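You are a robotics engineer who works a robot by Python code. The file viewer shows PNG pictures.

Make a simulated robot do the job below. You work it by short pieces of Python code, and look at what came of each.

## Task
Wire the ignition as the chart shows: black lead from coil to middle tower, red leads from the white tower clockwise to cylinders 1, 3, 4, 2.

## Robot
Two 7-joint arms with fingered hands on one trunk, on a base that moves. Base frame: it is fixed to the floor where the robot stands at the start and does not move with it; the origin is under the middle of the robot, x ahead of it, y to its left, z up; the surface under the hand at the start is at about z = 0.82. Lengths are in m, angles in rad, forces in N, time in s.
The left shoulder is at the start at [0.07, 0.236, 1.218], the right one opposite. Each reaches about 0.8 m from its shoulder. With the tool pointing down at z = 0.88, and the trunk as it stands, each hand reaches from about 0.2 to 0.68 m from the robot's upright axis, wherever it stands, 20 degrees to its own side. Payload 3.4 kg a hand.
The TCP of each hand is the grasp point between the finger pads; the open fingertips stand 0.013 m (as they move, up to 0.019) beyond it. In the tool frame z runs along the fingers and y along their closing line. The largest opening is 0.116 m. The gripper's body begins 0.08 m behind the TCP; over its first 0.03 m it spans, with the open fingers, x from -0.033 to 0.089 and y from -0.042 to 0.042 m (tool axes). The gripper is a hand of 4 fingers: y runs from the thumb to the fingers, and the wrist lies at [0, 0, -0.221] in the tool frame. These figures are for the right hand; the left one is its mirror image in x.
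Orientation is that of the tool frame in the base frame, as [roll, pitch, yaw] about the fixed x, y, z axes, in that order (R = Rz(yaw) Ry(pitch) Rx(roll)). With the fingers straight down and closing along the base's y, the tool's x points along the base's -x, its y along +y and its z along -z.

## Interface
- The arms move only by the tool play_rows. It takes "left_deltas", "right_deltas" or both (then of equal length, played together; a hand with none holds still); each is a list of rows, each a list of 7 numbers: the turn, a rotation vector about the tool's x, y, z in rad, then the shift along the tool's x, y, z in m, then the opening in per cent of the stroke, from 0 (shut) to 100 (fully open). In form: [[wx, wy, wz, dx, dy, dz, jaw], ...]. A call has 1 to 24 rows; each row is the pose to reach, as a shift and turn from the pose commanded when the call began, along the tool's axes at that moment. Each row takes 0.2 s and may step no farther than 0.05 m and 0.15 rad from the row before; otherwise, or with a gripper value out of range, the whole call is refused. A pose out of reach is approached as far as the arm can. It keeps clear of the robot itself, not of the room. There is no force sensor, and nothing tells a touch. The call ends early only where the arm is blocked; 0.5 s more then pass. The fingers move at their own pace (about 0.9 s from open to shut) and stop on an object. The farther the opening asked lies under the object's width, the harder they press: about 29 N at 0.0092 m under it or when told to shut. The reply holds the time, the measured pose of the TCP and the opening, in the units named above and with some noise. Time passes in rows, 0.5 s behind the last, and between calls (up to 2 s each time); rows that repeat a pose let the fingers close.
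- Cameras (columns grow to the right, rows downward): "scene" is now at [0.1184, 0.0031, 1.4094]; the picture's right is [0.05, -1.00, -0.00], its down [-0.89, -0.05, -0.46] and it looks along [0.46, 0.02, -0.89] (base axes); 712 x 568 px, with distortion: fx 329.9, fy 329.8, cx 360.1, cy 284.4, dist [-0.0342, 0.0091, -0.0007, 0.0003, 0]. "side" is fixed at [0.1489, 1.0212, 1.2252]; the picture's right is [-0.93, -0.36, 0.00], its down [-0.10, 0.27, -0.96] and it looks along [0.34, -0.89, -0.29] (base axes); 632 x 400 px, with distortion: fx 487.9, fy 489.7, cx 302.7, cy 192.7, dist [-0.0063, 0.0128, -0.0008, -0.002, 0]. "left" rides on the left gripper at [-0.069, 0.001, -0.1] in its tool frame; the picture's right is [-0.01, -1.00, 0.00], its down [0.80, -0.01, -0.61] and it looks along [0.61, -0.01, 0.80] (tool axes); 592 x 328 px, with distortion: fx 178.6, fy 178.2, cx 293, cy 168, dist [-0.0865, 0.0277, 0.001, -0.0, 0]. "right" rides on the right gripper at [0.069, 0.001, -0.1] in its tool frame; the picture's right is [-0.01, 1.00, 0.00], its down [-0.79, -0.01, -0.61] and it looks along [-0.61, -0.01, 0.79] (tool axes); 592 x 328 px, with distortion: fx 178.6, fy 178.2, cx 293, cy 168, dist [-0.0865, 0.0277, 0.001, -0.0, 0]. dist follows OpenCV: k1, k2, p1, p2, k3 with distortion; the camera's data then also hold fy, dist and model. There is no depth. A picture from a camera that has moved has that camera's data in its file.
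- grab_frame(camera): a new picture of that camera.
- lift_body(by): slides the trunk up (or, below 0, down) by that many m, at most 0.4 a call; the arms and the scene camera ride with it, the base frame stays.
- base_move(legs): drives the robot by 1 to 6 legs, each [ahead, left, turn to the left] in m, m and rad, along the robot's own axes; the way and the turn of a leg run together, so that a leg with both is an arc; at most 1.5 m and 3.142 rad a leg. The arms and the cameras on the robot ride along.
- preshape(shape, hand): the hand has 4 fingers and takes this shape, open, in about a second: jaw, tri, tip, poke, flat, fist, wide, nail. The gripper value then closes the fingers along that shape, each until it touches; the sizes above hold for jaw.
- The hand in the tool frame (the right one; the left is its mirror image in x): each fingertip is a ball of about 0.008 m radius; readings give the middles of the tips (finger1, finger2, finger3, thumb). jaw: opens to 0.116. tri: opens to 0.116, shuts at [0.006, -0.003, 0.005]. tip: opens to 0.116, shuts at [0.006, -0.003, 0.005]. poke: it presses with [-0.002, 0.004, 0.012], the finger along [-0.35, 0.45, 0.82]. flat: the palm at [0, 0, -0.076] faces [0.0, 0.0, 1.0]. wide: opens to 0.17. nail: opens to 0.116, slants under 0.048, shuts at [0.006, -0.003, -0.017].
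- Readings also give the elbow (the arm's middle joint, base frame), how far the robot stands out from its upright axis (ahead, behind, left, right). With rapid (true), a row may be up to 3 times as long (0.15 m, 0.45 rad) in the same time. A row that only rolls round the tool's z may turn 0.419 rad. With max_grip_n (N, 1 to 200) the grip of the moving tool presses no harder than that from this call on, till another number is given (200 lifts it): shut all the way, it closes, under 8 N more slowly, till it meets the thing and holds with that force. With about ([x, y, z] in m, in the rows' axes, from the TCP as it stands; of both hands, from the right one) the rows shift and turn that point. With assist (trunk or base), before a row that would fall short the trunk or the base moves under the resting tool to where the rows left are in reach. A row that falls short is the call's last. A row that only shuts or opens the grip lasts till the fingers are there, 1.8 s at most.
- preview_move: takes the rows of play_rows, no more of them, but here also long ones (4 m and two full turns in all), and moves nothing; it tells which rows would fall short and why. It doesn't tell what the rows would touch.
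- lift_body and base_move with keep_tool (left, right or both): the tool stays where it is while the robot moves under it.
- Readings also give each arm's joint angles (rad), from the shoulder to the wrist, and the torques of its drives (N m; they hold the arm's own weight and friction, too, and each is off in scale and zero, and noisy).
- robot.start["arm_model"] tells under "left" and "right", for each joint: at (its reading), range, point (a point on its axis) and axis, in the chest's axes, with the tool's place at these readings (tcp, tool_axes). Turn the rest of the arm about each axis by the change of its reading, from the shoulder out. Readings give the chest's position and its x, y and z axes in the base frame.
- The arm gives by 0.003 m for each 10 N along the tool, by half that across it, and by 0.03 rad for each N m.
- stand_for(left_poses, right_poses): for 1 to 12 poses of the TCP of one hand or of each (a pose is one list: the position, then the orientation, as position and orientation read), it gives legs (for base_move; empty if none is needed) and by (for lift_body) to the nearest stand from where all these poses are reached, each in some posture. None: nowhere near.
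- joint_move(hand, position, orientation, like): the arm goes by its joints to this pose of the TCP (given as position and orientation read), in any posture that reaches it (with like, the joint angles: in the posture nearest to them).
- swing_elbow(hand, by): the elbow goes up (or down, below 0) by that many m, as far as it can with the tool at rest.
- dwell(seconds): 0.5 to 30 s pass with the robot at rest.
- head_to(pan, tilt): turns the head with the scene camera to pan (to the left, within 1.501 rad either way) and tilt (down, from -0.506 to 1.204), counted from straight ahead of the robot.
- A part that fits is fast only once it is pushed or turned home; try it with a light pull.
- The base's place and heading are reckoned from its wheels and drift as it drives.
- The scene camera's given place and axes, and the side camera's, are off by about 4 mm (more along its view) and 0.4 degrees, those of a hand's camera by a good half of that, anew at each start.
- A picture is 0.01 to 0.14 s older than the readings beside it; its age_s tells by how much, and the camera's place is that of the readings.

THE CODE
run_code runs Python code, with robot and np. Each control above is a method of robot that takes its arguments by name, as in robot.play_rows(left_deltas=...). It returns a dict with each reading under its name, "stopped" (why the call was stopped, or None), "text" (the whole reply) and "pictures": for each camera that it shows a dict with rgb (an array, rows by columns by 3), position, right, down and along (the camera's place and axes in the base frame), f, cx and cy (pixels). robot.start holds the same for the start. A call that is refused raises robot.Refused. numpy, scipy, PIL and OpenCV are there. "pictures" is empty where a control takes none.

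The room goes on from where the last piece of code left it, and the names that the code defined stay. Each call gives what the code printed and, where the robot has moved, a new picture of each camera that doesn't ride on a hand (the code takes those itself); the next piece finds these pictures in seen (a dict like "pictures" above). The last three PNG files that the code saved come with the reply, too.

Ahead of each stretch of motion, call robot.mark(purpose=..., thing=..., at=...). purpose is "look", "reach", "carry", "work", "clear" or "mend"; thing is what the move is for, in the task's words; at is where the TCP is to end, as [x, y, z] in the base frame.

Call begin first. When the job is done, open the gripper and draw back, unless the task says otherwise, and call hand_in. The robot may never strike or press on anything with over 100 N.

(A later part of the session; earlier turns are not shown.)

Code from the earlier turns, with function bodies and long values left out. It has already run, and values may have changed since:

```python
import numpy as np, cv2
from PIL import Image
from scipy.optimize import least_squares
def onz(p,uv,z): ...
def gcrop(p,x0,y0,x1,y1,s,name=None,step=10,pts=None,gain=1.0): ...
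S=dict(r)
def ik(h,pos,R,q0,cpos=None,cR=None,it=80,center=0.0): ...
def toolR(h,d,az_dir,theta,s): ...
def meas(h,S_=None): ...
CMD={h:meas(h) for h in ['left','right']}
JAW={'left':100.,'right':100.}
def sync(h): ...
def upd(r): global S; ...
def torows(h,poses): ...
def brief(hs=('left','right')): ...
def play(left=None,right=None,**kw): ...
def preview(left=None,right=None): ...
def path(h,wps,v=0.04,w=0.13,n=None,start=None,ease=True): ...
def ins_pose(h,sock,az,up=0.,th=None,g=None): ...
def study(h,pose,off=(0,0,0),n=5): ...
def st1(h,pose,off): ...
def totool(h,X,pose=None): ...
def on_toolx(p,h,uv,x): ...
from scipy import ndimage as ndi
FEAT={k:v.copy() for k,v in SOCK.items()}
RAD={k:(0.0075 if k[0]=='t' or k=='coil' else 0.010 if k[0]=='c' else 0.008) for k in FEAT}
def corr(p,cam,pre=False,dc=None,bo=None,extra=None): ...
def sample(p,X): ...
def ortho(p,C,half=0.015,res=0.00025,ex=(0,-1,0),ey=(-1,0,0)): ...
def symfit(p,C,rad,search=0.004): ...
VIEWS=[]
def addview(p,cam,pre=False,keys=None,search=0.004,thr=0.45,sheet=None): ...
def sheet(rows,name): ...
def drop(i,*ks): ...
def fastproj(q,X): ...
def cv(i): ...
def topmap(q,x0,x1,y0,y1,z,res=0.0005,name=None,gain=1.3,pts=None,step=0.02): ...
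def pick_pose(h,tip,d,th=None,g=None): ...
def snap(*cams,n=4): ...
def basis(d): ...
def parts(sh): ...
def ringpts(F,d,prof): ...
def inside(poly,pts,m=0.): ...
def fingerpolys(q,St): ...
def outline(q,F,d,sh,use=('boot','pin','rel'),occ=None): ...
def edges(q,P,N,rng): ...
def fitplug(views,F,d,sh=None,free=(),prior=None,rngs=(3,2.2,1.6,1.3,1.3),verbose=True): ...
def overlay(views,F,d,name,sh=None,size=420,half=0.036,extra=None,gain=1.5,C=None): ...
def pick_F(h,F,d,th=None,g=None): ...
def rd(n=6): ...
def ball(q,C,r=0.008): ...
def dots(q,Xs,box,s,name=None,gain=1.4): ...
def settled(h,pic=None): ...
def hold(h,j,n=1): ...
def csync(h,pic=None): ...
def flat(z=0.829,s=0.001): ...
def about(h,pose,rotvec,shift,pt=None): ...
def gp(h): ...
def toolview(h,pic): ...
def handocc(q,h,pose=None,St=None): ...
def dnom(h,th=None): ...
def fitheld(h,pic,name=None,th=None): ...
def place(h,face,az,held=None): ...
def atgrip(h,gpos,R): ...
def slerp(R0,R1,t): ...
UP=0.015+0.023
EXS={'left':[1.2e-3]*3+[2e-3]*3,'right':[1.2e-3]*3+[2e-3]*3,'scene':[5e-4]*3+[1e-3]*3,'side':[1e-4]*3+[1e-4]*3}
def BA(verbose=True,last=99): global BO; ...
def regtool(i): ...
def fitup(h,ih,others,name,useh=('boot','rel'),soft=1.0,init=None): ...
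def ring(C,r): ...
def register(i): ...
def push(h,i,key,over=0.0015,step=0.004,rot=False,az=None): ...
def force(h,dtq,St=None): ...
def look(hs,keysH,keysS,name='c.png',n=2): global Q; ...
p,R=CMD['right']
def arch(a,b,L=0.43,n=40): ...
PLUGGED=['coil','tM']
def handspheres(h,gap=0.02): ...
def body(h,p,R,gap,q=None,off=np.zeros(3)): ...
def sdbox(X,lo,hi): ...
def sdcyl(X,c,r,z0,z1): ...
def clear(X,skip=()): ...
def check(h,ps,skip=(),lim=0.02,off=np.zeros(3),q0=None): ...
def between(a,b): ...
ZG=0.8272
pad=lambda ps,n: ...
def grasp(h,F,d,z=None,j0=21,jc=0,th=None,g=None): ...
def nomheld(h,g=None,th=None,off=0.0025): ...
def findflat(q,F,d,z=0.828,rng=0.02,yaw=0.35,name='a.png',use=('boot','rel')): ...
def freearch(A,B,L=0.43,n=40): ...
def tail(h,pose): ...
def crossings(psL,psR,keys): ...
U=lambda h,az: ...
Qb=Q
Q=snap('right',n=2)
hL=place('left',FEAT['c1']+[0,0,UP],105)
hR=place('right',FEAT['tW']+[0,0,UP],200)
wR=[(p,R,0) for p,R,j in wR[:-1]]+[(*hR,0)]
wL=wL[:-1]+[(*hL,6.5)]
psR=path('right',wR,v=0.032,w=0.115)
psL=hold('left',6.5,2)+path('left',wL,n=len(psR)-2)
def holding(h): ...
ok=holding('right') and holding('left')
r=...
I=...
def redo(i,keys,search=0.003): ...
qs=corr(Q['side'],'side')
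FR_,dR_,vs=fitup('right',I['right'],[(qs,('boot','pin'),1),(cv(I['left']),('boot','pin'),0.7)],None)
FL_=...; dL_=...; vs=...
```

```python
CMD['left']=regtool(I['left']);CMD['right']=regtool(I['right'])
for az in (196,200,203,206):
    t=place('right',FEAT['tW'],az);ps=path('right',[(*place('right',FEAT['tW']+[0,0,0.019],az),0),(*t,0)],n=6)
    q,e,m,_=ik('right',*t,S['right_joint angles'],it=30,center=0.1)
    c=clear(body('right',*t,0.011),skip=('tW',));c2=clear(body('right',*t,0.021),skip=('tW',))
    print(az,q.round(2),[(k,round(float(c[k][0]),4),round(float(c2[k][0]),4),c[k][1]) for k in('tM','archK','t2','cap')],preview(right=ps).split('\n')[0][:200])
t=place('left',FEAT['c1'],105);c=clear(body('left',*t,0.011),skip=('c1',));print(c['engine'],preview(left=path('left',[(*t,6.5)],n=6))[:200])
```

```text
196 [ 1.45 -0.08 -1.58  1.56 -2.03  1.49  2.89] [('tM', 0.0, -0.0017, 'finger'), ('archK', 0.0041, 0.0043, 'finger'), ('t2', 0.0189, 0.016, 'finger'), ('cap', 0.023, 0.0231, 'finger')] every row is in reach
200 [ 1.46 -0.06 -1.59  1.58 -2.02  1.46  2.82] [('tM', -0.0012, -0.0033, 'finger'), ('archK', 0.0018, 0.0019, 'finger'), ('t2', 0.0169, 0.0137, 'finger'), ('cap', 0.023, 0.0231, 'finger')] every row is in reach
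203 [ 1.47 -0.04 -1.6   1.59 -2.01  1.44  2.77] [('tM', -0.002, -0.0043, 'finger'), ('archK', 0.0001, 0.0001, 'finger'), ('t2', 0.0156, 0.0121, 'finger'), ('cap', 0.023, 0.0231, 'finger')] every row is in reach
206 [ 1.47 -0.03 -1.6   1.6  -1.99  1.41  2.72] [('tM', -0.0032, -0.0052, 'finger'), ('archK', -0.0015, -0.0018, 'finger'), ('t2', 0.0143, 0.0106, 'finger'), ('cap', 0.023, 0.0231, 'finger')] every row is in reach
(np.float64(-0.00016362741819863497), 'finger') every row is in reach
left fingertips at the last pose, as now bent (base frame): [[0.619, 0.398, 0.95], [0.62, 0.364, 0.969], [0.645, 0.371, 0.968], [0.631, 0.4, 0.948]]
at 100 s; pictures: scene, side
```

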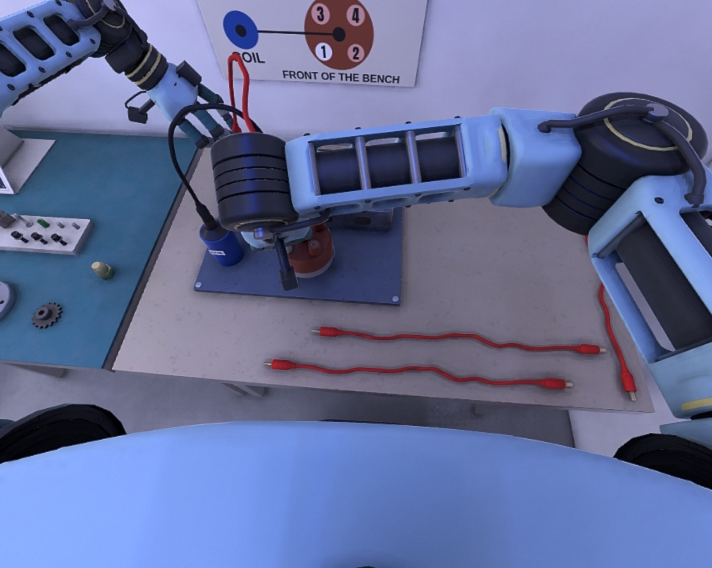

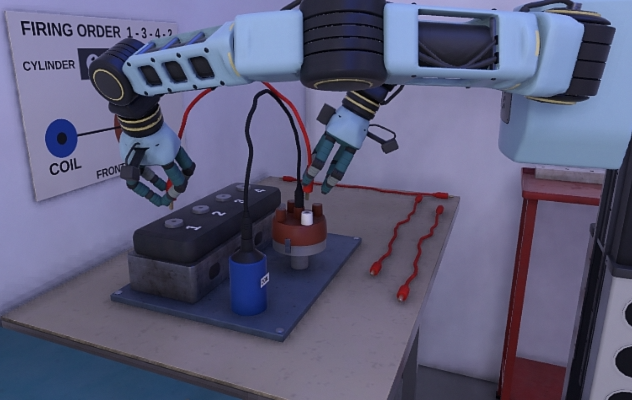

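```python
for az in (186,189,192):
    t=place('right',FEAT['tW'],az);ps=path('right',[(*place('right',FEAT['tW']+[0,0,0.019],az),0),(*t,0)],n=6)
    q,e,m,_=ik('right',*t,S['right_joint angles'],it=30,center=0.0)
    c=clear(body('right',*t,0.011),skip=('tW',));c2=clear(body('right',*t,0.021),skip=('tW',))
    print(az,q.round(2),[(k,round(float(c[k][0]),4),round(float(c2[k][0]),4),c[k][1]) for k in('tM','archK')],preview(right=ps).split('\n')[0][:200])
```

```text
186 [ 1.37 -0.14 -1.52  1.5  -2.13  1.62  3.  ] [('tM', 0.0036, 0.0028, 'finger'), ('archK', 0.0097, 0.0098, 'finger')] every row is in reach
189 [ 1.46 -0.12 -1.59  1.52 -2.03  1.53  3.  ] [('tM', 0.0025, 0.0014, 'finger'), ('archK', 0.008, 0.0085, 'finger')] every row is in reach
192 [ 1.49 -0.1  -1.62  1.54 -2.    1.48  2.97] [('tM', 0.0014, 0.0001, 'finger'), ('archK', 0.0063, 0.0067, 'finger')] every row is in reach
at 100 s; pictures: scene, side
```

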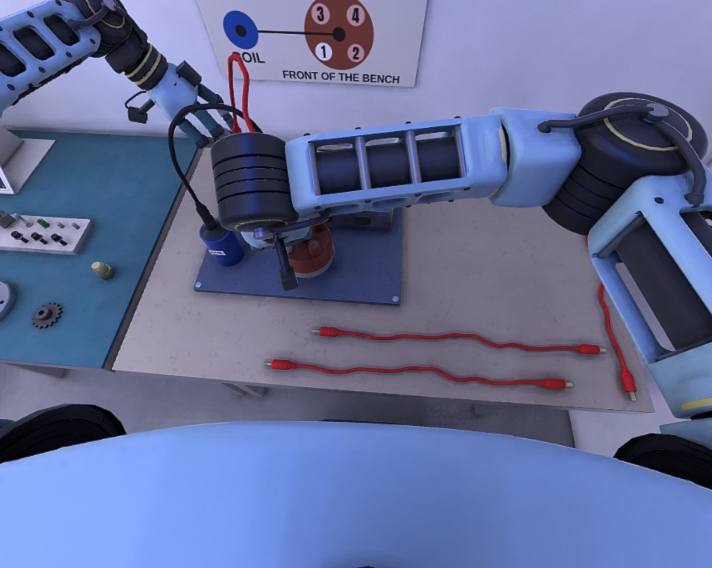

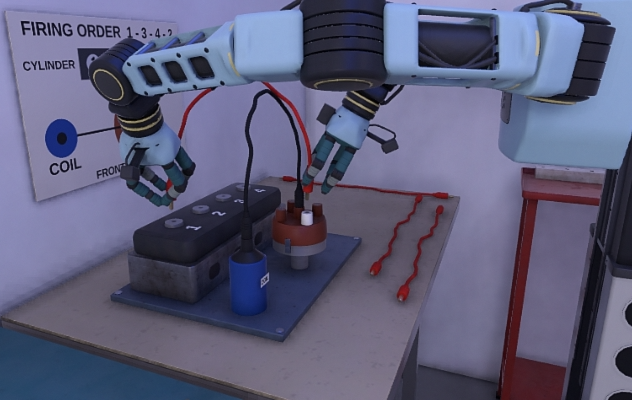

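```python
tR=place('right',FEAT['tW']+[0,0,0.019],192)
r=play(right=path('right',[(*tR,0)],n=5)+[(*tR,0)]);brief(['right'])
I=look(['left','right'],{'left':['c1','tW'],'right':['t2','t4','sFL']},['sFL','sFR'],n=4)
qs=corr(Q['side'],'side')
FR_,dR_,vs=fitup('right',I['right'],[(qs,('boot','pin'),1),(cv(I['left']),('boot','pin'),0.7)],None)
overlay(vs,FR_,dR_,'b.png',half=0.04,extra=[ring(FEAT['tW'],0.004)],C=FR_,size=500);print('tip-sock',(FR_+dR_*0.015-FEAT['tW'])*1e3)
```

```text
right p [0.4172 0.2511 0.9912] err mm [-0.9  1.1  0.2] rot [0.007 0.004 0.003] gap 0.002 q [1.517, -0.096, -1.576, 1.566, -1.974, 1.52, 2.971] elb [0.34, -0.0745, 1.2008]
t 101.1 chest [0.006, 0.111, 1.2175] stopped None
37 left ex [ 0.3  0.3  0.5 -0.3  0.6 -0.4] {'c1': np.float64(0.0), 'tW': np.float64(0.1)}
38 right ex [-0.6 -0.1 -0.   0.9 -1.6  1.6] {'t2': np.float64(2.0), 't4': np.float64(36.4), 'sFL': np.float64(0.6)}
39 scene ex [ 0.   0.   0.  -0.1  0.   0. ] {'sFL': np.float64(0.1), 'sFR': np.float64(0.2)}
F [0.4329 0.2566 0.9707] d [-0.0249  0.0091 -0.9996] sd [0.15 0.17 0.22 0.01 0.01] rms 0.57 {}
right g 0.0241 off-axis [-3.7 -1.   1.4] theta 21.1 side 1.7 tip [0.4325 0.2567 0.9557]
tip-sock [-0.0395  0.8871  5.2097]
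at 101 s; pictures: scene, side, c.png, b.png
```

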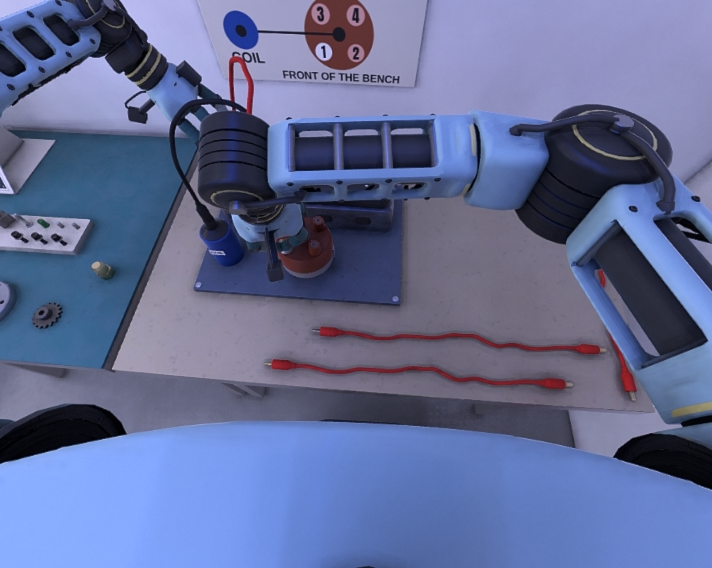

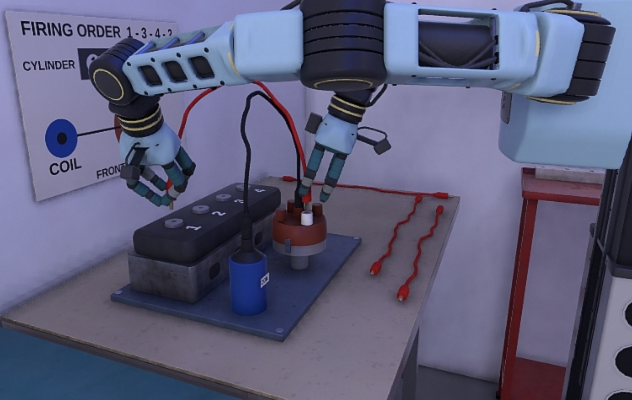

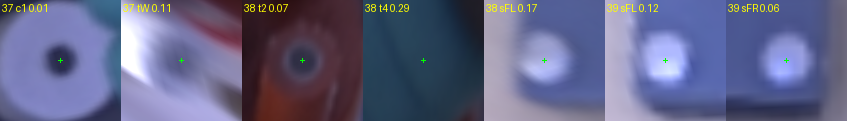

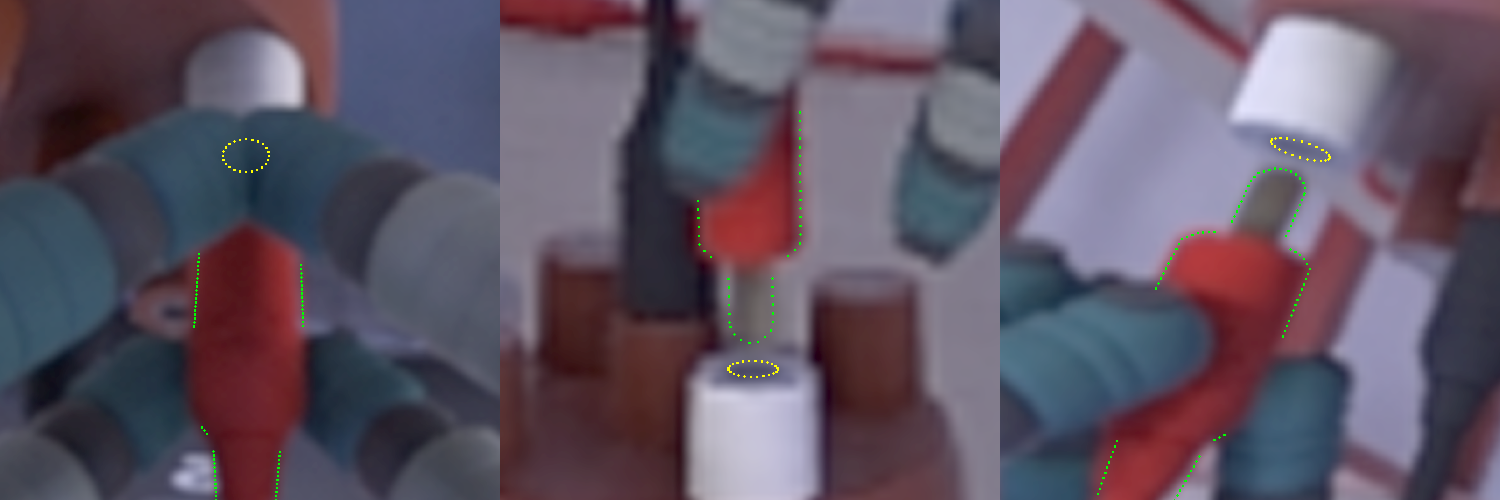

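```python
def register(i):
    v=VIEWS[i]
    while True:
        ks=list(v['obs'])
        def res(e):
            q=corr(v['p'],v['cam'],v['pre'],extra=e*1e-3);out=[e*1e-3/np.array(EXS[v['cam']])]
            if ks:
                w=np.array([0.5 if k[0]=='s' else 0.15 for k in ks])[:,None]
                out.append(((fastproj(q,np.array([FEAT[k] for k in ks]))-np.array([v['obs'][k] for k in ks]))/w).ravel())
            return np.concatenate(out)
        sol=least_squares(res,np.zeros(6),loss='soft_l1',f_scale=2);v['ex']=sol.x*1e-3
        e=np.abs(sol.fun[6:].reshape(-1,2)).max(1) if ks else np.zeros(0)
        if len(e) and e.max()>4: print('drop',ks[e.argmax()]);v['obs'].pop(ks[e.argmax()])
        else: break
    print(i,v['cam'],'ex',sol.x.round(1),{k:float(x.round(1)) for k,x in zip(ks,e)})
register(I['right'])
FR_,dR_,vs=fitup('right',I['right'],[(qs,('boot','pin'),1),(cv(I['left']),('boot','pin'),0.7)],None);print('tip-sock',(FR_+dR_*0.015-FEAT['tW'])*1e3)
robot.mark(purpose="work",thing="red lead's plug into the white tower",at=place('right',FEAT['tW'],192)[0].tolist())
tq0=np.array(S['right_joint torques'])
r=play(right=push('right',I['right'],'tW',over=0.009));brief(['right']);print(S['right_fingertips'],force('right',np.array(S['right_joint torques'])-tq0)[0])
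I=look(['right','left'],{'left':['c1'],'right':['t2','sFL']},['sFL','sFR'],None,n=1)
print('tool-cmd',(regtool(I['right'])[0]-CMD['right'][0])*1e3)
FR_,dR_,vs=fitup('right',I['right'],[(corr(Q['side'],'side'),('boot',),1),(cv(I['left']),('boot',),0.7)],None)
overlay(vs,FR_,dR_,'b.png',half=0.04,extra=[ring(FEAT['tW'],0.004)],C=FR_,size=500);print('face-sock',(FR_-FEAT['tW'])*1e3)
```

```text
drop t4
38 right ex [-0.5 -0.2 -0.1 -0.  -0.3  0.1] {'t2': 0.0, 'sFL': 0.1}
F [0.4329 0.2568 0.9708] d [-0.0205  0.0068 -0.9998] sd [0.15 0.16 0.21 0.01 0.01] rms 0.53 {}
right g 0.0241 off-axis [-3.6 -0.9  1.4] theta 20.9 side 1.5 tip [0.4326 0.2569 0.9558]
tip-sock [0.0769 1.0673 5.2852]
right p [0.4188 0.2491 0.9699] err mm [-0.3 -0.7  7.4] rot [ 0.01  -0.013  0.002] gap 0.002 q [1.482, -0.091, -1.618, 1.567, -2.021, 1.477, 2.986] elb [0.3396, -0.0725, 1.1928]
t 103.1 chest [0.0028, 0.1101, 1.2169] stopped None
[[0.0181, 0.0051, 0.0042], [-0.0193, 0.0122, 0.0048], [-0.0193, -0.0117, 0.0035], [0.0184, -0.0037, 0.0029]] [ 3.1  2.6 12.5]
40 right ex [-1.   0.6  0.  -0.5 -0.6  0.4] {'t2': 0.1, 'sFL': 0.4}
41 left ex [-0.9 -0.3 -0.1  0.2 -0.4 -0.1] {'c1': 0.1}
42 scene ex [-0.  0. -0. -0. -0.  0.] {'sFL': 0.1, 'sFR': 0.1}
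tool-cmd [-0.0746  0.6495  7.5938]
F [0.4319 0.2562 0.9493] d [-0.0751 -0.0066 -0.9972] sd [0.35 0.23 0.36 0.02 0.02] rms 0.57 {}
right g 0.0244 off-axis [-2.9 -0.8  1.4] theta 25.0 side 1.4 tip [0.4308 0.2561 0.9343]
face-sock [-0.6382  0.344  -1.2529]
at 103 s; pictures: scene, side, b.png
```

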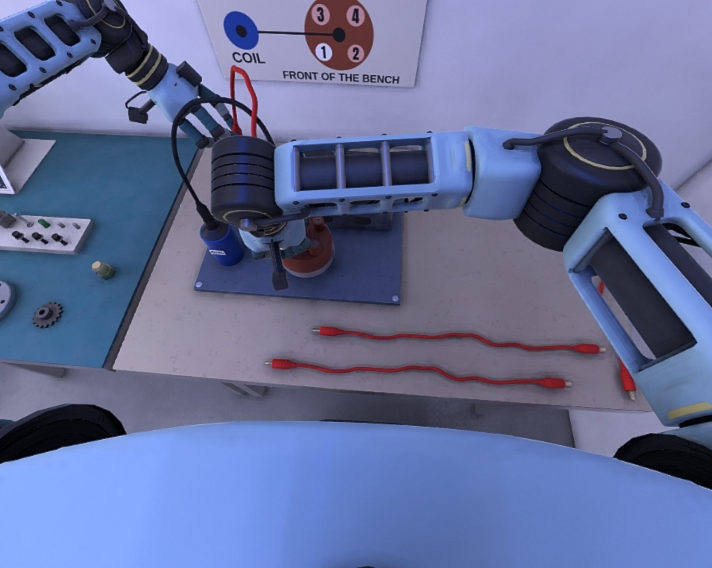

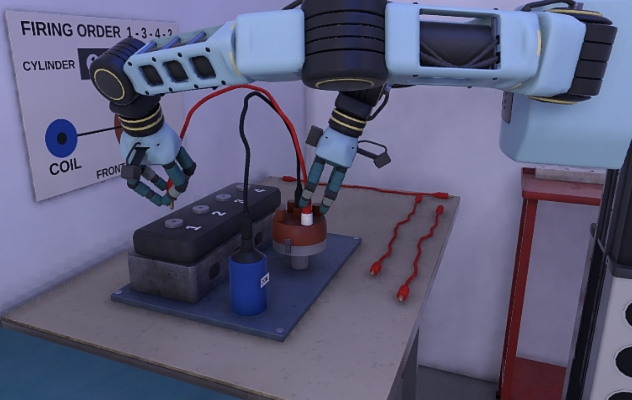

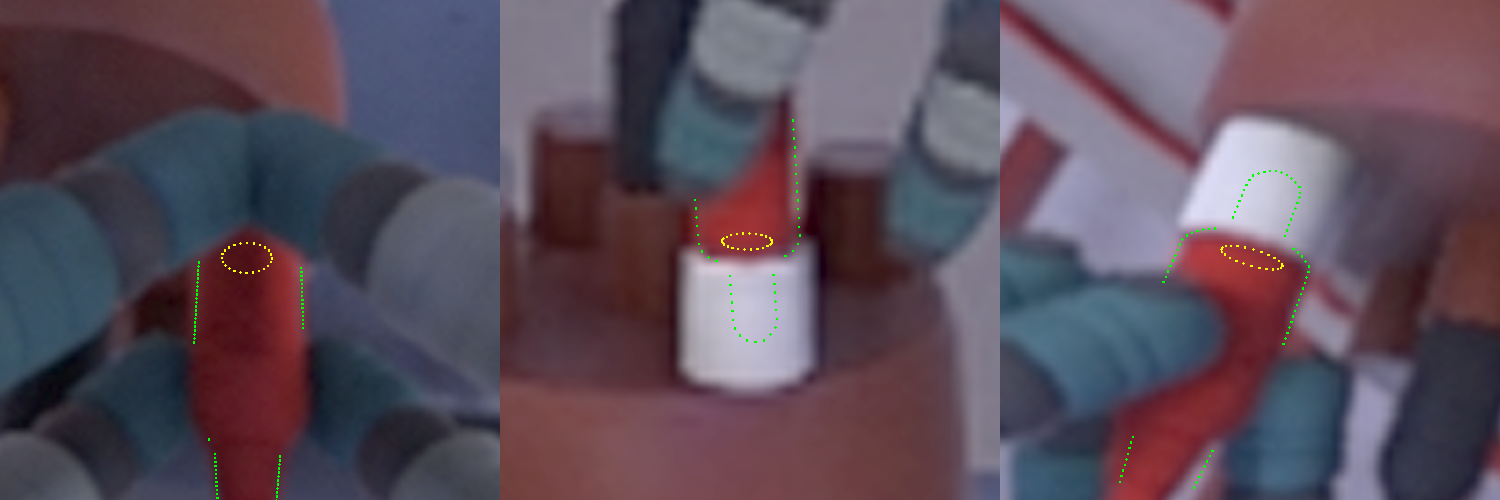

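```python
def tug(h,load,pull=0.0025):
    p,R=CMD[h];z0=meas(h)[0][2];tq=np.array(S[h+'_joint torques'])
    r=play(**{h:[(p+[0,0,z],R,JAW[h]) for z in (load*0.55,load,load+pull,load+pull)]})
    print('tug: hand rose',round((meas(h)[0][2]-z0)*1e3,1),'mm of',round((load+pull)*1e3,1),'force change',force(h,np.array(S[h+'_joint torques'])-tq)[0])
    return (meas(h)[0][2]-z0)
rose=tug('right',0.0076)
PLUGGED.append('tW')
FC,dC=findflat(cv(I['scene']),[0.2553,0.274],[0,1,0],rng=0.006,yaw=0.1,name=None);FCR,dCR=findflat(cv(I['scene']),[0.2448,-0.236],[0,-1,0],rng=0.006,yaw=0.1,name=None)
pCR,RCR=pick_F('right',[FCR[0],FCR[1],ZG],dCR)
p0,R0=CMD['right'];st=(p0+[0,0,-0.002],R0,19)
u=np.array([np.cos(np.radians(185)),np.sin(np.radians(185)),0])
w0=(st[0]+u*0.035+[0,0,0.025],R0,19)
ps1=[st,st]+path('right',[w0],start=st,n=2)
wR=[(*atgrip('right',[0.365,0.19,1.02],slerp(R0,U('right',-95),0.45)),24),(*atgrip('right',[0.335,0.0,1.0],slerp(U('right',-95),RCR,0.15)),24),(*atgrip('right',[0.285,-0.15,0.965],slerp(U('right',-95),RCR,0.55)),24)]
ps2=[(p,R,24) for p,R,j in path('right',wR,start=w0,v=0.038,w=0.13)]
b=check('right',ps1+ps2,skip=('tW',));print(preview(right=ps1+ps2))
```

```text
tug: hand rose 0.4 mm of 10.1 force change [ -4.2  -2.8 -15.6]
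F [0.2565 0.2733 0.828 ] d [ 0.0255  0.9997 -0.    ] sd [0.27 0.48 0.2  0.01 0.01] rms 0.41 {}
F [ 0.2455 -0.2364  0.828 ] d [-0.0166 -0.9999  0.0002] sd [0.25 0.54 0.2  0.01 0.01] rms 0.27 {}
right 19 rows; margin -0.03 {'tM': (-0.002, 'finger', 0), 't2': (0.016, 'finger', 0), 'archK': (0.006, 'finger', 0)}
right hand would fall short: row 18, 19 (row 18: joint 4 at its end (1 is at the shoulder); short by 0.011 m and 0.035 rad; the last pose is in reach with the trunk moved by 0.1 m; with assist the robot looks for a place from which the rows are in reach)
right fingertips at the last pose, as now bent (base frame): [[0.279, -0.183, 0.979], [0.272, -0.148, 0.964], [0.296, -0.149, 0.964], [0.288, -0.183, 0.98]]
at 104 s; pictures: scene, side
```

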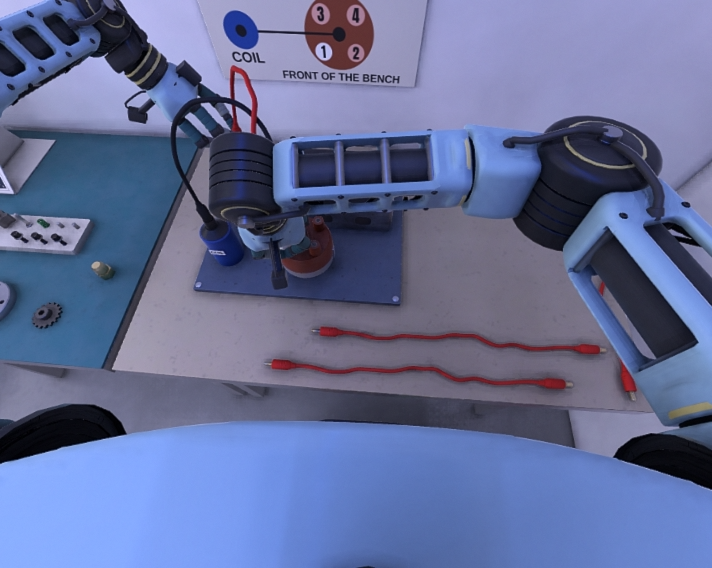

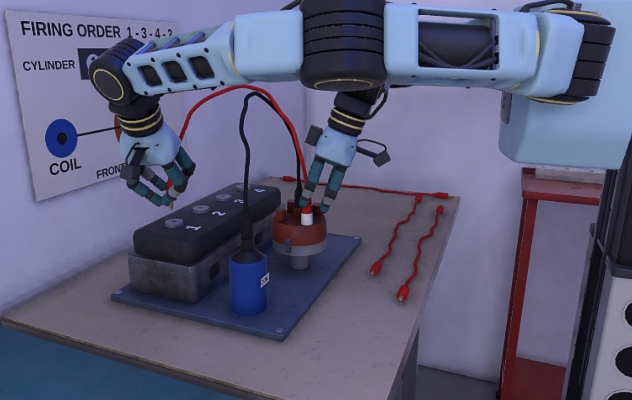

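```python
wR[-1]=(*atgrip('right',[0.315,-0.15,0.96],slerp(U('right',-95),RCR,0.58)),24)
robot.mark(purpose="clear",thing="red lead's plug in the white tower",at=wR[-1][0].tolist())
ps=[st,st]+[(p,R,19 if i<2 else 24) for i,(p,R,j) in enumerate(path('right',[w0]+wR,start=st,v=0.036,w=0.13))]
b=check('right',ps,skip=('tW',));t=preview(right=ps);print(t[:150])
if t.startswith('every'):
    r=play(right=ps);brief()
    I=look(['left'],{'left':['c1','t3']},['c1','c2','c3','c4','t2','t4','sFL','sFR','sBR'],n=4)
    qs=corr(Q['side'],'side')
    FL_,dL_,vs=fitup('left',I['left'],[(qs,('boot','pin'),1),(cv(I['scene']),('boot','rel','pin'),1)],None)
    overlay(vs,FL_,dL_,'a.png',half=0.045,extra=[ring(FEAT['c1'],0.004)],C=FL_,size=500);print('tip-sock',(FL_+dL_*0.015-FEAT['c1'])*1e3)
```

```text
right 19 rows; margin 0.0 {'tM': (-0.002, 'finger', 0), 't2': (0.016, 'finger', 0), 'archK': (0.006, 'finger', 0)}
every row is in reach
right fingertips at the last pose, as now bent (base frame): [[0.309, -0.182, 0.976], [0.302, -0.148, 0.959], [0.326, -0.149, 0.
left p [0.6279 0.3832 1.0024] err mm [-0.5 -1.5  1. ] rot [ 0.001  0.002 -0.001] gap 0.012 q [1.686, 0.719, -1.881, 0.899, -0.887, 1.262, 0.314] elb [0.2939, 0.5022, 1.2315]
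right p [ 0.313  -0.1643  0.9718] err mm [-2.4  0.6 -0.9] rot [0.009 0.    0.002] gap 0.028 q [1.456, 1.108, -1.627, 2.456, -1.834, 1.934, 1.358] elb [0.2149, -0.3604, 1.1977]
t 108.5 chest [0.0034, 0.1098, 1.215] stopped None
43 left ex [-0.9 -0.1 -0.5  0.3 -1.1  0.9] {'c1': 0.2, 't3': 0.2}
44 scene ex [-0.1 -0.  -0.   0.  -0.1 -0.2] {'c1': 0.4, 'c2': 1.4, 'c3': 0.4, 'c4': 0.3, 't2': 0.4, 't4': 0.3, 'sFL': 0.1, 'sFR': 0.3, 'sBR': 0.1}
F [0.6331 0.3672 0.9835] d [-0.0172  0.1536 -0.988 ] sd [0.15 0.28 0.27 0.02 0.02] rms 0.72 {}
left g 0.0243 off-axis [-3.  -0.2 -2.3] theta 37.0 side -1.3 tip [0.6329 0.3695 0.9686]
tip-sock [-0.9277  4.6157 24.3626]
at 108 s; pictures: scene, side, c.png, a.png
```

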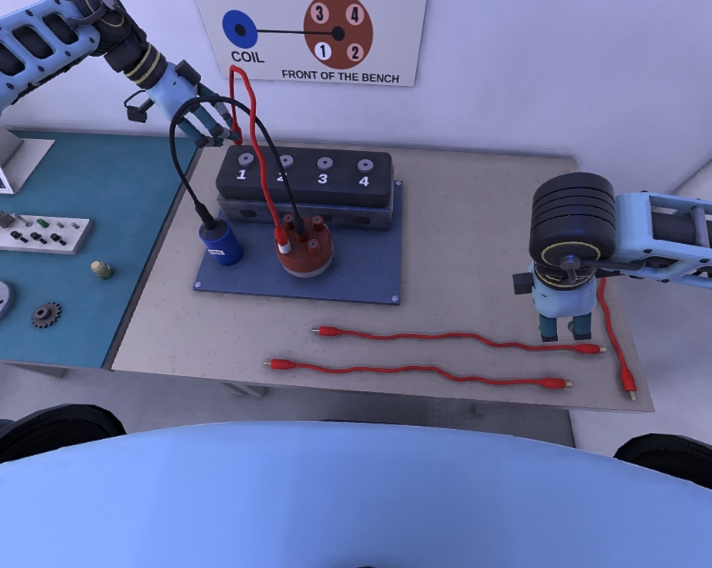

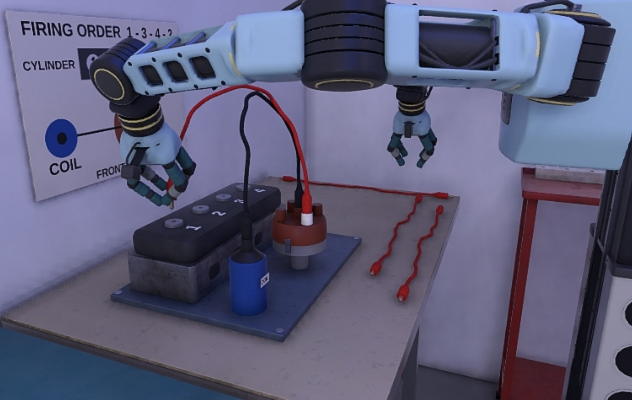

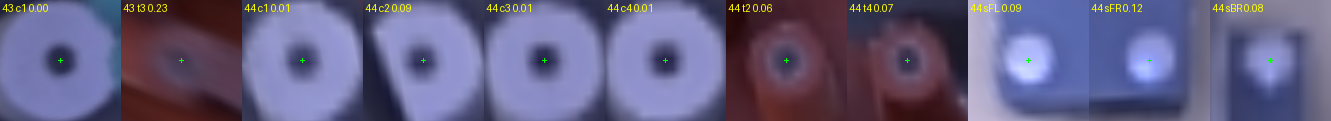

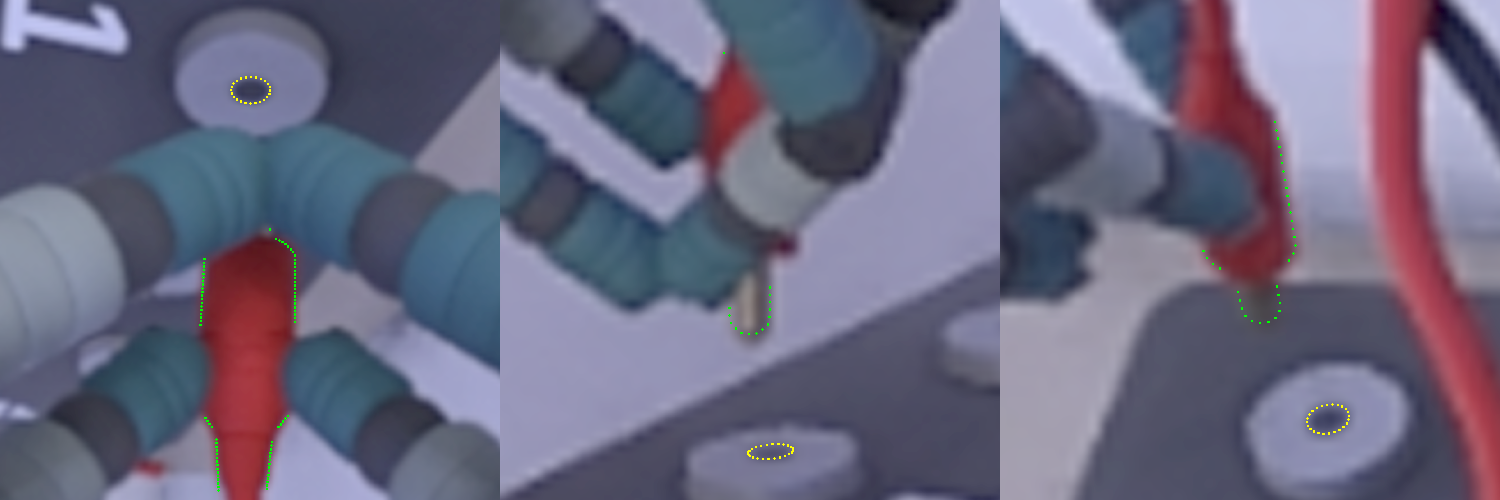

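```python
CMD['left']=regtool(I['left'])
tL=place('left',FEAT['c1']+[0,0,0.019],105)
robot.mark(purpose="carry",thing="red lead's plug to cylinder 1",at=tL[0].tolist())
JAW['left']=0
r=play(left=path('left',[(*tL,0)],n=5)+[(*tL,0)]);brief(['left']);print(S['left_fingertips'])
I=look(['left'],{'left':['t3','sBL']},['c3','c4','t2','t4','sFL','sFR','sBR'],n=4)
qs=corr(Q['side'],'side')
FL_,dL_,vs=fitup('left',I['left'],[(qs,('boot','pin'),1),(cv(I['scene']),('boot','rel','pin'),1)],None)
overlay(vs,FL_,dL_,'a.png',half=0.04,extra=[ring(FEAT['c1'],0.004),ring(FEAT['c1'],0.015)],C=FL_,size=500);print('tip-sock',(FL_+dL_*0.015-FEAT['c1'])*1e3)
```

```text
left p [0.6285 0.3854 0.979 ] err mm [ 1.   0.6 -0.4] rot [0.001 0.008 0.001] gap 0.0124 q [1.566, 0.752, -1.805, 0.85, -0.771, 1.22, 0.215] elb [0.2916, 0.512, 1.2073]
t 109.9 chest [0.0034, 0.11, 1.215] stopped None
[[-0.0186, 0.0033, -0.0011], [0.0192, 0.0123, 0.0043], [0.0182, -0.0118, 0.0032], [-0.0184, -0.0071, 0.0022]]
45 left ex [0. 0. 0. 0. 0. 0.] {}
46 scene ex [-0.1 -0.  -0.   0.1 -0.  -0.1] {'c3': 0.2, 'c4': 0.3, 't2': 0.6, 't4': 0.9, 'sFL': 0.2, 'sFR': 0.3, 'sBR': 0.1}
F [0.636  0.365  0.9642] d [-0.0133  0.012  -0.9998] sd [0.14 0.28 0.22 0.01 0.01] rms 0.71 {}
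left g 0.0238 off-axis [-3.4 -0.3 -2.7] theta 37.8 side -1.0 tip [0.6358 0.3652 0.9492]
tip-sock [1.9506 0.3223 4.9783]
at 116 s; pictures: scene, side, c.png, a.png
```

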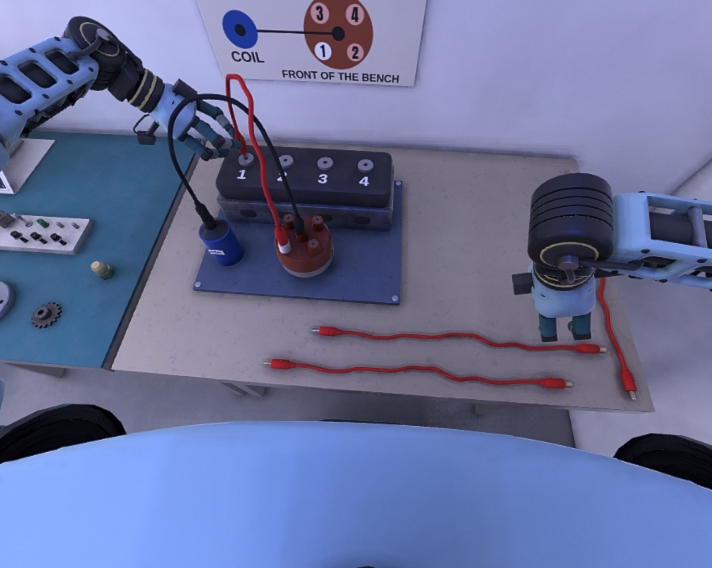

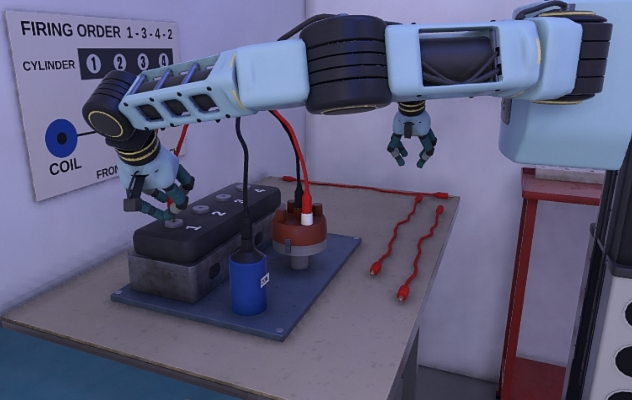

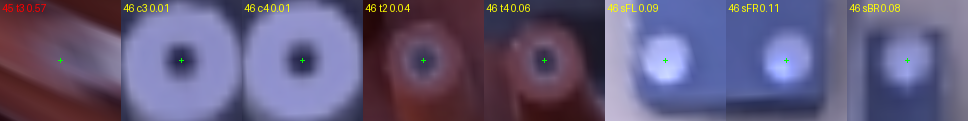

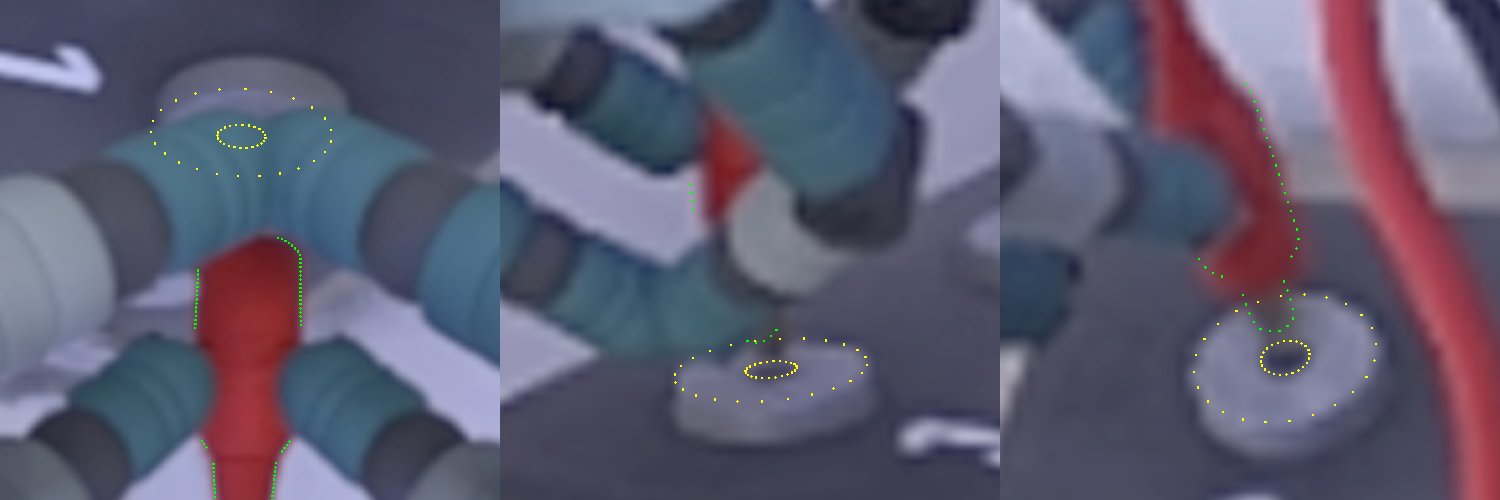

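```python
def patchshift(qref,q,X,half=0.012,search=0.005,res=0.0002):
    a,_=ortho(qref,X,half,res);b,_=ortho(q,X,half+search,res)
    a=ndi.gaussian_filter(a.mean(-1),2).astype(np.float32);b=ndi.gaussian_filter(b.mean(-1),2).astype(np.float32)
    m=cv2.matchTemplate(b,a,cv2.TM_CCOEFF_NORMED);j,i=np.unravel_index(m.argmax(),m.shape);c=(m.shape[0]-1)/2
    return np.array(X)+np.array([-(j-c)*res,-(i-c)*res,0]),float(m.max())
qref=cv(4)
for n,uv in zip('1234',[(242.5,175.5),(283,177.5),(323.5,180),(364.5,182.5)]):
    FEAT['d'+n]=onz(qref,uv,0.9375);RAD['d'+n]=None
for z in (0.934,0.936,0.938,0.940):
    X=onz(qref,(242.5,175.5),z);X3=onz(qref,(323.5,180),z)
    print(z,[((patchshift(qref,cv(i),x)[0]-x)*1e3)[:2].round(1) for i,x in ((43,X),(34,X),(12,X3),(15,X3))])
```

```text
0.934 [array([-4.8, -5. ]), array([-4.6, -5. ]), array([0.2, 3. ]), array([1. , 3.4])]
0.936 [array([-2.6, -3.6]), array([-2.4, -3.8]), array([0. , 1.6]), array([0.6, 2. ])]
0.938 [array([-0.6, -0.4]), array([-0.2, -0.8]), array([0. , 0.4]), array([0.2, 0.4])]
0.94 [array([1.6, 2.6]), array([1.8, 2.4]), array([-0.2, -1. ]), array([-0.2, -1.2])]
at 116 s; pictures: none, as the robot has not moved
```

```python
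for n,uv in zip('1234',[(242.5,175.5),(283,177.5),(323.5,180),(364.5,182.5)]): FEAT['d'+n]=onz(qref,uv,0.9383)
DREF={k:cv(4) for k in ['d1','d2','d3','d4']}
def adddigit(i,k,ref=None):
    v=VIEWS[i];q=corr(v['p'],v['cam'],v['pre'],extra=v.get('ex'));X,c=patchshift(ref or DREF[k],q,FEAT[k])
    print(k,'ncc',round(c,2),((X-FEAT[k])*1e3).round(1))
    if c>0.75: v['obs'][k]=fastproj(q,X)[0]
adddigit(I['left'],'d1',cv(43));register(I['left'])
FL_,dL_,vs=fitup('left',I['left'],[(qs,('pin',),1),(cv(I['scene']),('boot','rel','pin'),1)],None)
overlay(vs,FL_,dL_,'a.png',half=0.04,extra=[ring(FEAT['c1'],0.004),ring(FEAT['c1'],0.015)],C=FL_,size=500);print('tip-sock',(FL_+dL_*0.015-FEAT['c1'])*1e3)
```

```text
d1 ncc 1.0 [ 1.6 -1.6  0. ]
45 left ex [-1.3 -0.9 -0.6  0.4 -0.5 -0.1] {'d1': 0.1}
F [0.6347 0.3645 0.9631] d [-0.0127  0.015  -0.9998] sd [0.14 0.24 0.26 0.01 0.01] rms 0.74 {}
left g 0.0241 off-axis [-4.2 -0.2 -3.3] theta 37.9 side -1.1 tip [0.6345 0.3647 0.9481]
tip-sock [ 0.7224 -0.1765  3.8714]
at 116 s; pictures: a.png
```

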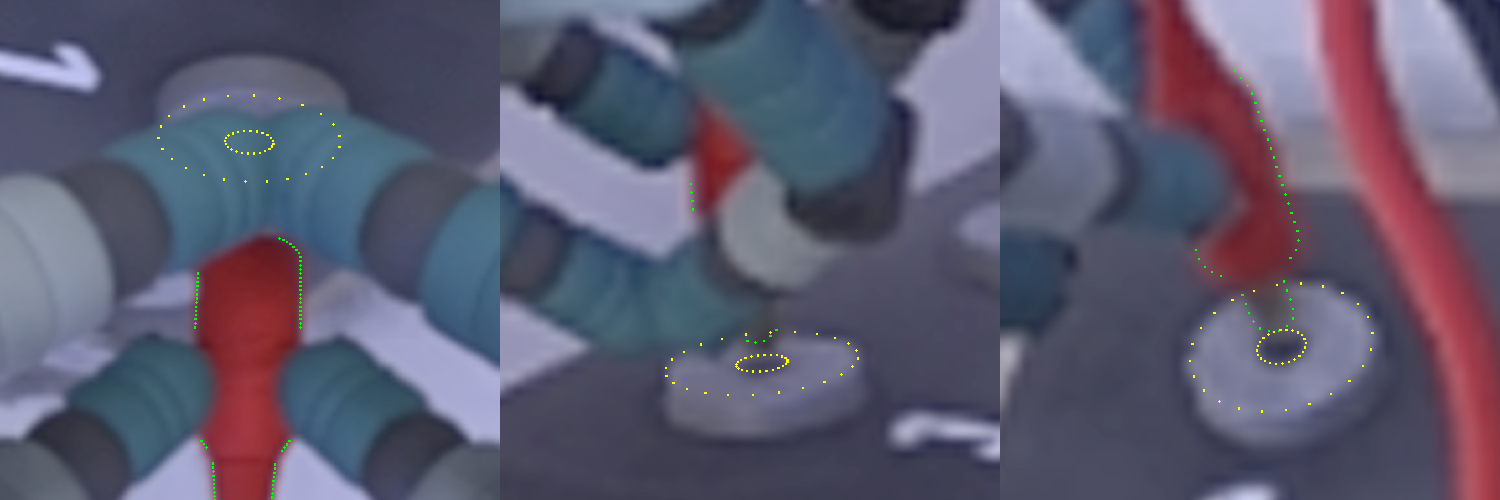

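```python
robot.mark(purpose="work",thing="red lead's plug into cylinder 1",at=place('left',FEAT['c1'],105)[0].tolist())
tq0=np.array(S['left_joint torques'])
r=play(left=push('left',I['left'],'c1',over=0.008));brief(['left']);print(S['left_fingertips'],force('left',np.array(S['left_joint torques'])-tq0)[0])
iprev=I['left']
I=look(['left'],{'left':[]},['c3','c4','t2','t4','sFL','sFR','sBR'],None,n=1)
adddigit(I['left'],'d1',cv(iprev));register(I['left'])
print('tool-cmd',(regtool(I['left'])[0]-CMD['left'][0])*1e3)
FL_,dL_,vs=fitup('left',I['left'],[(cv(I['scene']),('boot','rel'),1)],None)
overlay(vs+[dict(q=corr(Q['side'],'side'))],FL_,dL_,'a.png',half=0.04,extra=[ring(FEAT['c1'],0.004),ring(FEAT['c1'],0.015)],C=FL_,size=500);print('face-sock',(FL_-FEAT['c1'])*1e3)
p,R=regtool(I['left']);print([(p+R@np.array(t)).round(4) for t in S['left_fingertips']])
```

```text
left p [0.6268 0.3854 0.9596] err mm [-0.5 -0.5  7.2] rot [-0.01  -0.007  0.001] gap 0.013 q [1.508, 0.728, -1.787, 0.798, -0.756, 1.203, 0.166] elb [0.2914, 0.5042, 1.1947]
t 118.6 chest [0.0009, 0.1081, 1.2151] stopped None
[[-0.0186, 0.0033, -0.0011], [0.0189, 0.0115, 0.0031], [0.0188, -0.0108, 0.0037], [-0.0185, -0.0069, 0.001]] [-0.2  1.8 13.9]
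Traceback (most recent call last):
  File "code63", line 6, in <module>
    I=look(['left'],{'left':[]},['c3','c4','t2','t4','sFL','sFR','sBR'],None,n=1)
  File "code39", line 5, in look
    for h in hs: idx[h]=len(VIEWS);rows.append(addview(Q[h],h,keys=keysH[h],search=0.003))
                                               ~~~~~~~^^^^^^^^^^^^^^^^^^^^^^^^^^^^^^^^^^^
  File "code12", line 44, in addview
    X,c=symfit(q,FEAT[k],RAD[k],search)
        ~~~~~~^^^^^^^^^^^^^^^^^^^^^^^^^
  File "code12", line 24, in symfit
    res=0.0002;o,g=ortho(p,C,rad+search+0.001,res);o=ndi.gaussian_filter(o,(1,1,0));n=len(g);c=n//2
                             ~~~^~~~~~~
TypeError: unsupported operand type(s) for +: 'NoneType' and 'float'
at 120 s; pictures: scene, side
```

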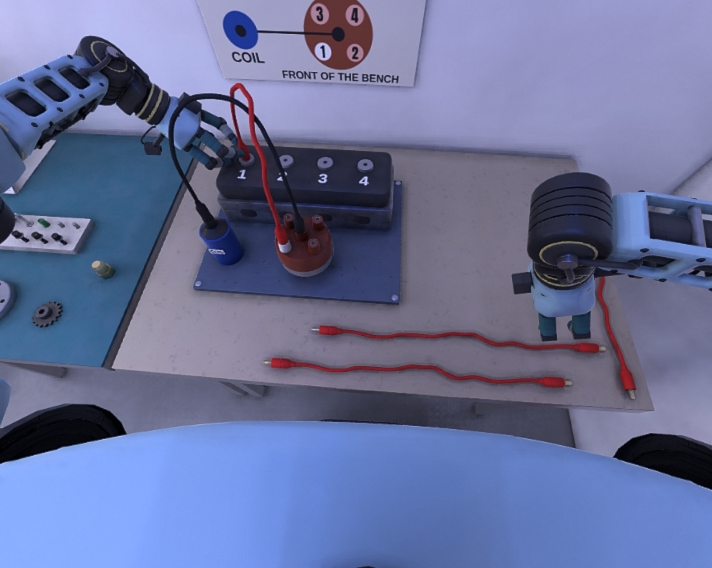

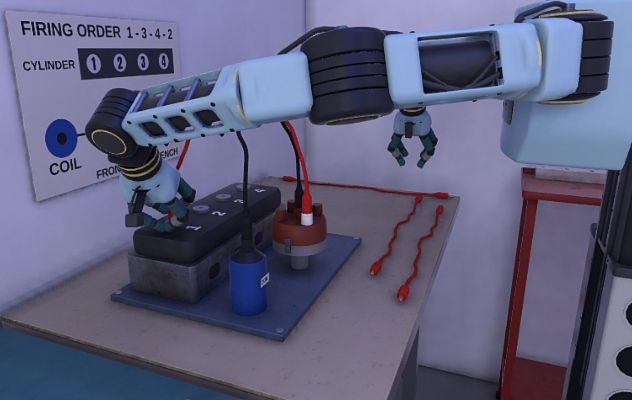

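```python
I={}
I['left']=len(VIEWS);VIEWS.append(dict(p=Q['left'],cam='left',pre=False,obs={}))
I['scene']=len(VIEWS);addview(Q['scene'],'scene',keys=['c3','c4','t2','t4','sFL','sFR','sBR'],search=0.002);register(I['scene'])
adddigit(I['left'],'d1',cv(iprev));register(I['left'])
print('tool-cmd',(regtool(I['left'])[0]-CMD['left'][0])*1e3)
FL_,dL_,vs=fitup('left',I['left'],[(cv(I['scene']),('boot','rel'),1)],None)
overlay(vs+[dict(q=corr(Q['side'],'side'))],FL_,dL_,'a.png',half=0.04,extra=[ring(FEAT['c1'],0.004),ring(FEAT['c1'],0.015)],C=FL_,size=500);print('face-sock',(FL_-FEAT['c1'])*1e3)
p,R=regtool(I['left']);print([(p+R@np.array(t)).round(4) for t in S['left_fingertips']])
Image.fromarray(np.hstack([gcrop(VIEWS[i]['p'],262,120,325,215,8,gain=1.6,step=5) for i in (43,iprev,I['left'])])).save('b.png')
```

```text
48 scene ex [-0.  -0.1  0.  -0.1  0.   0. ] {'c3': 0.4, 'c4': 0.4, 't2': 0.7, 't4': 0.6, 'sFL': 0.6, 'sFR': 0.2, 'sBR': 0.3}
d1 ncc 0.64 [ 0.6 -2.6  0. ]
47 left ex [0. 0. 0. 0. 0. 0.] {}
tool-cmd [ 1.1009 -0.2446  7.1113]
F [0.6348 0.3653 0.9455] d [-0.002   0.0007 -1.    ] sd [0.19 0.48 0.24 0.03 0.02] rms 0.64 {}
left g 0.0223 off-axis [-3.4 -0.4 -2.6] theta 37.5 side -1.2 tip [0.6347 0.3653 0.9305]
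face-sock [0.9465 0.4035 1.2081]
[array([0.6205, 0.3994, 0.9491]), array([0.6226, 0.3662, 0.9688]), array([0.644 , 0.3725, 0.9678]), array([0.6307, 0.4011, 0.9473])]
at 120 s; pictures: a.png, b.png
```

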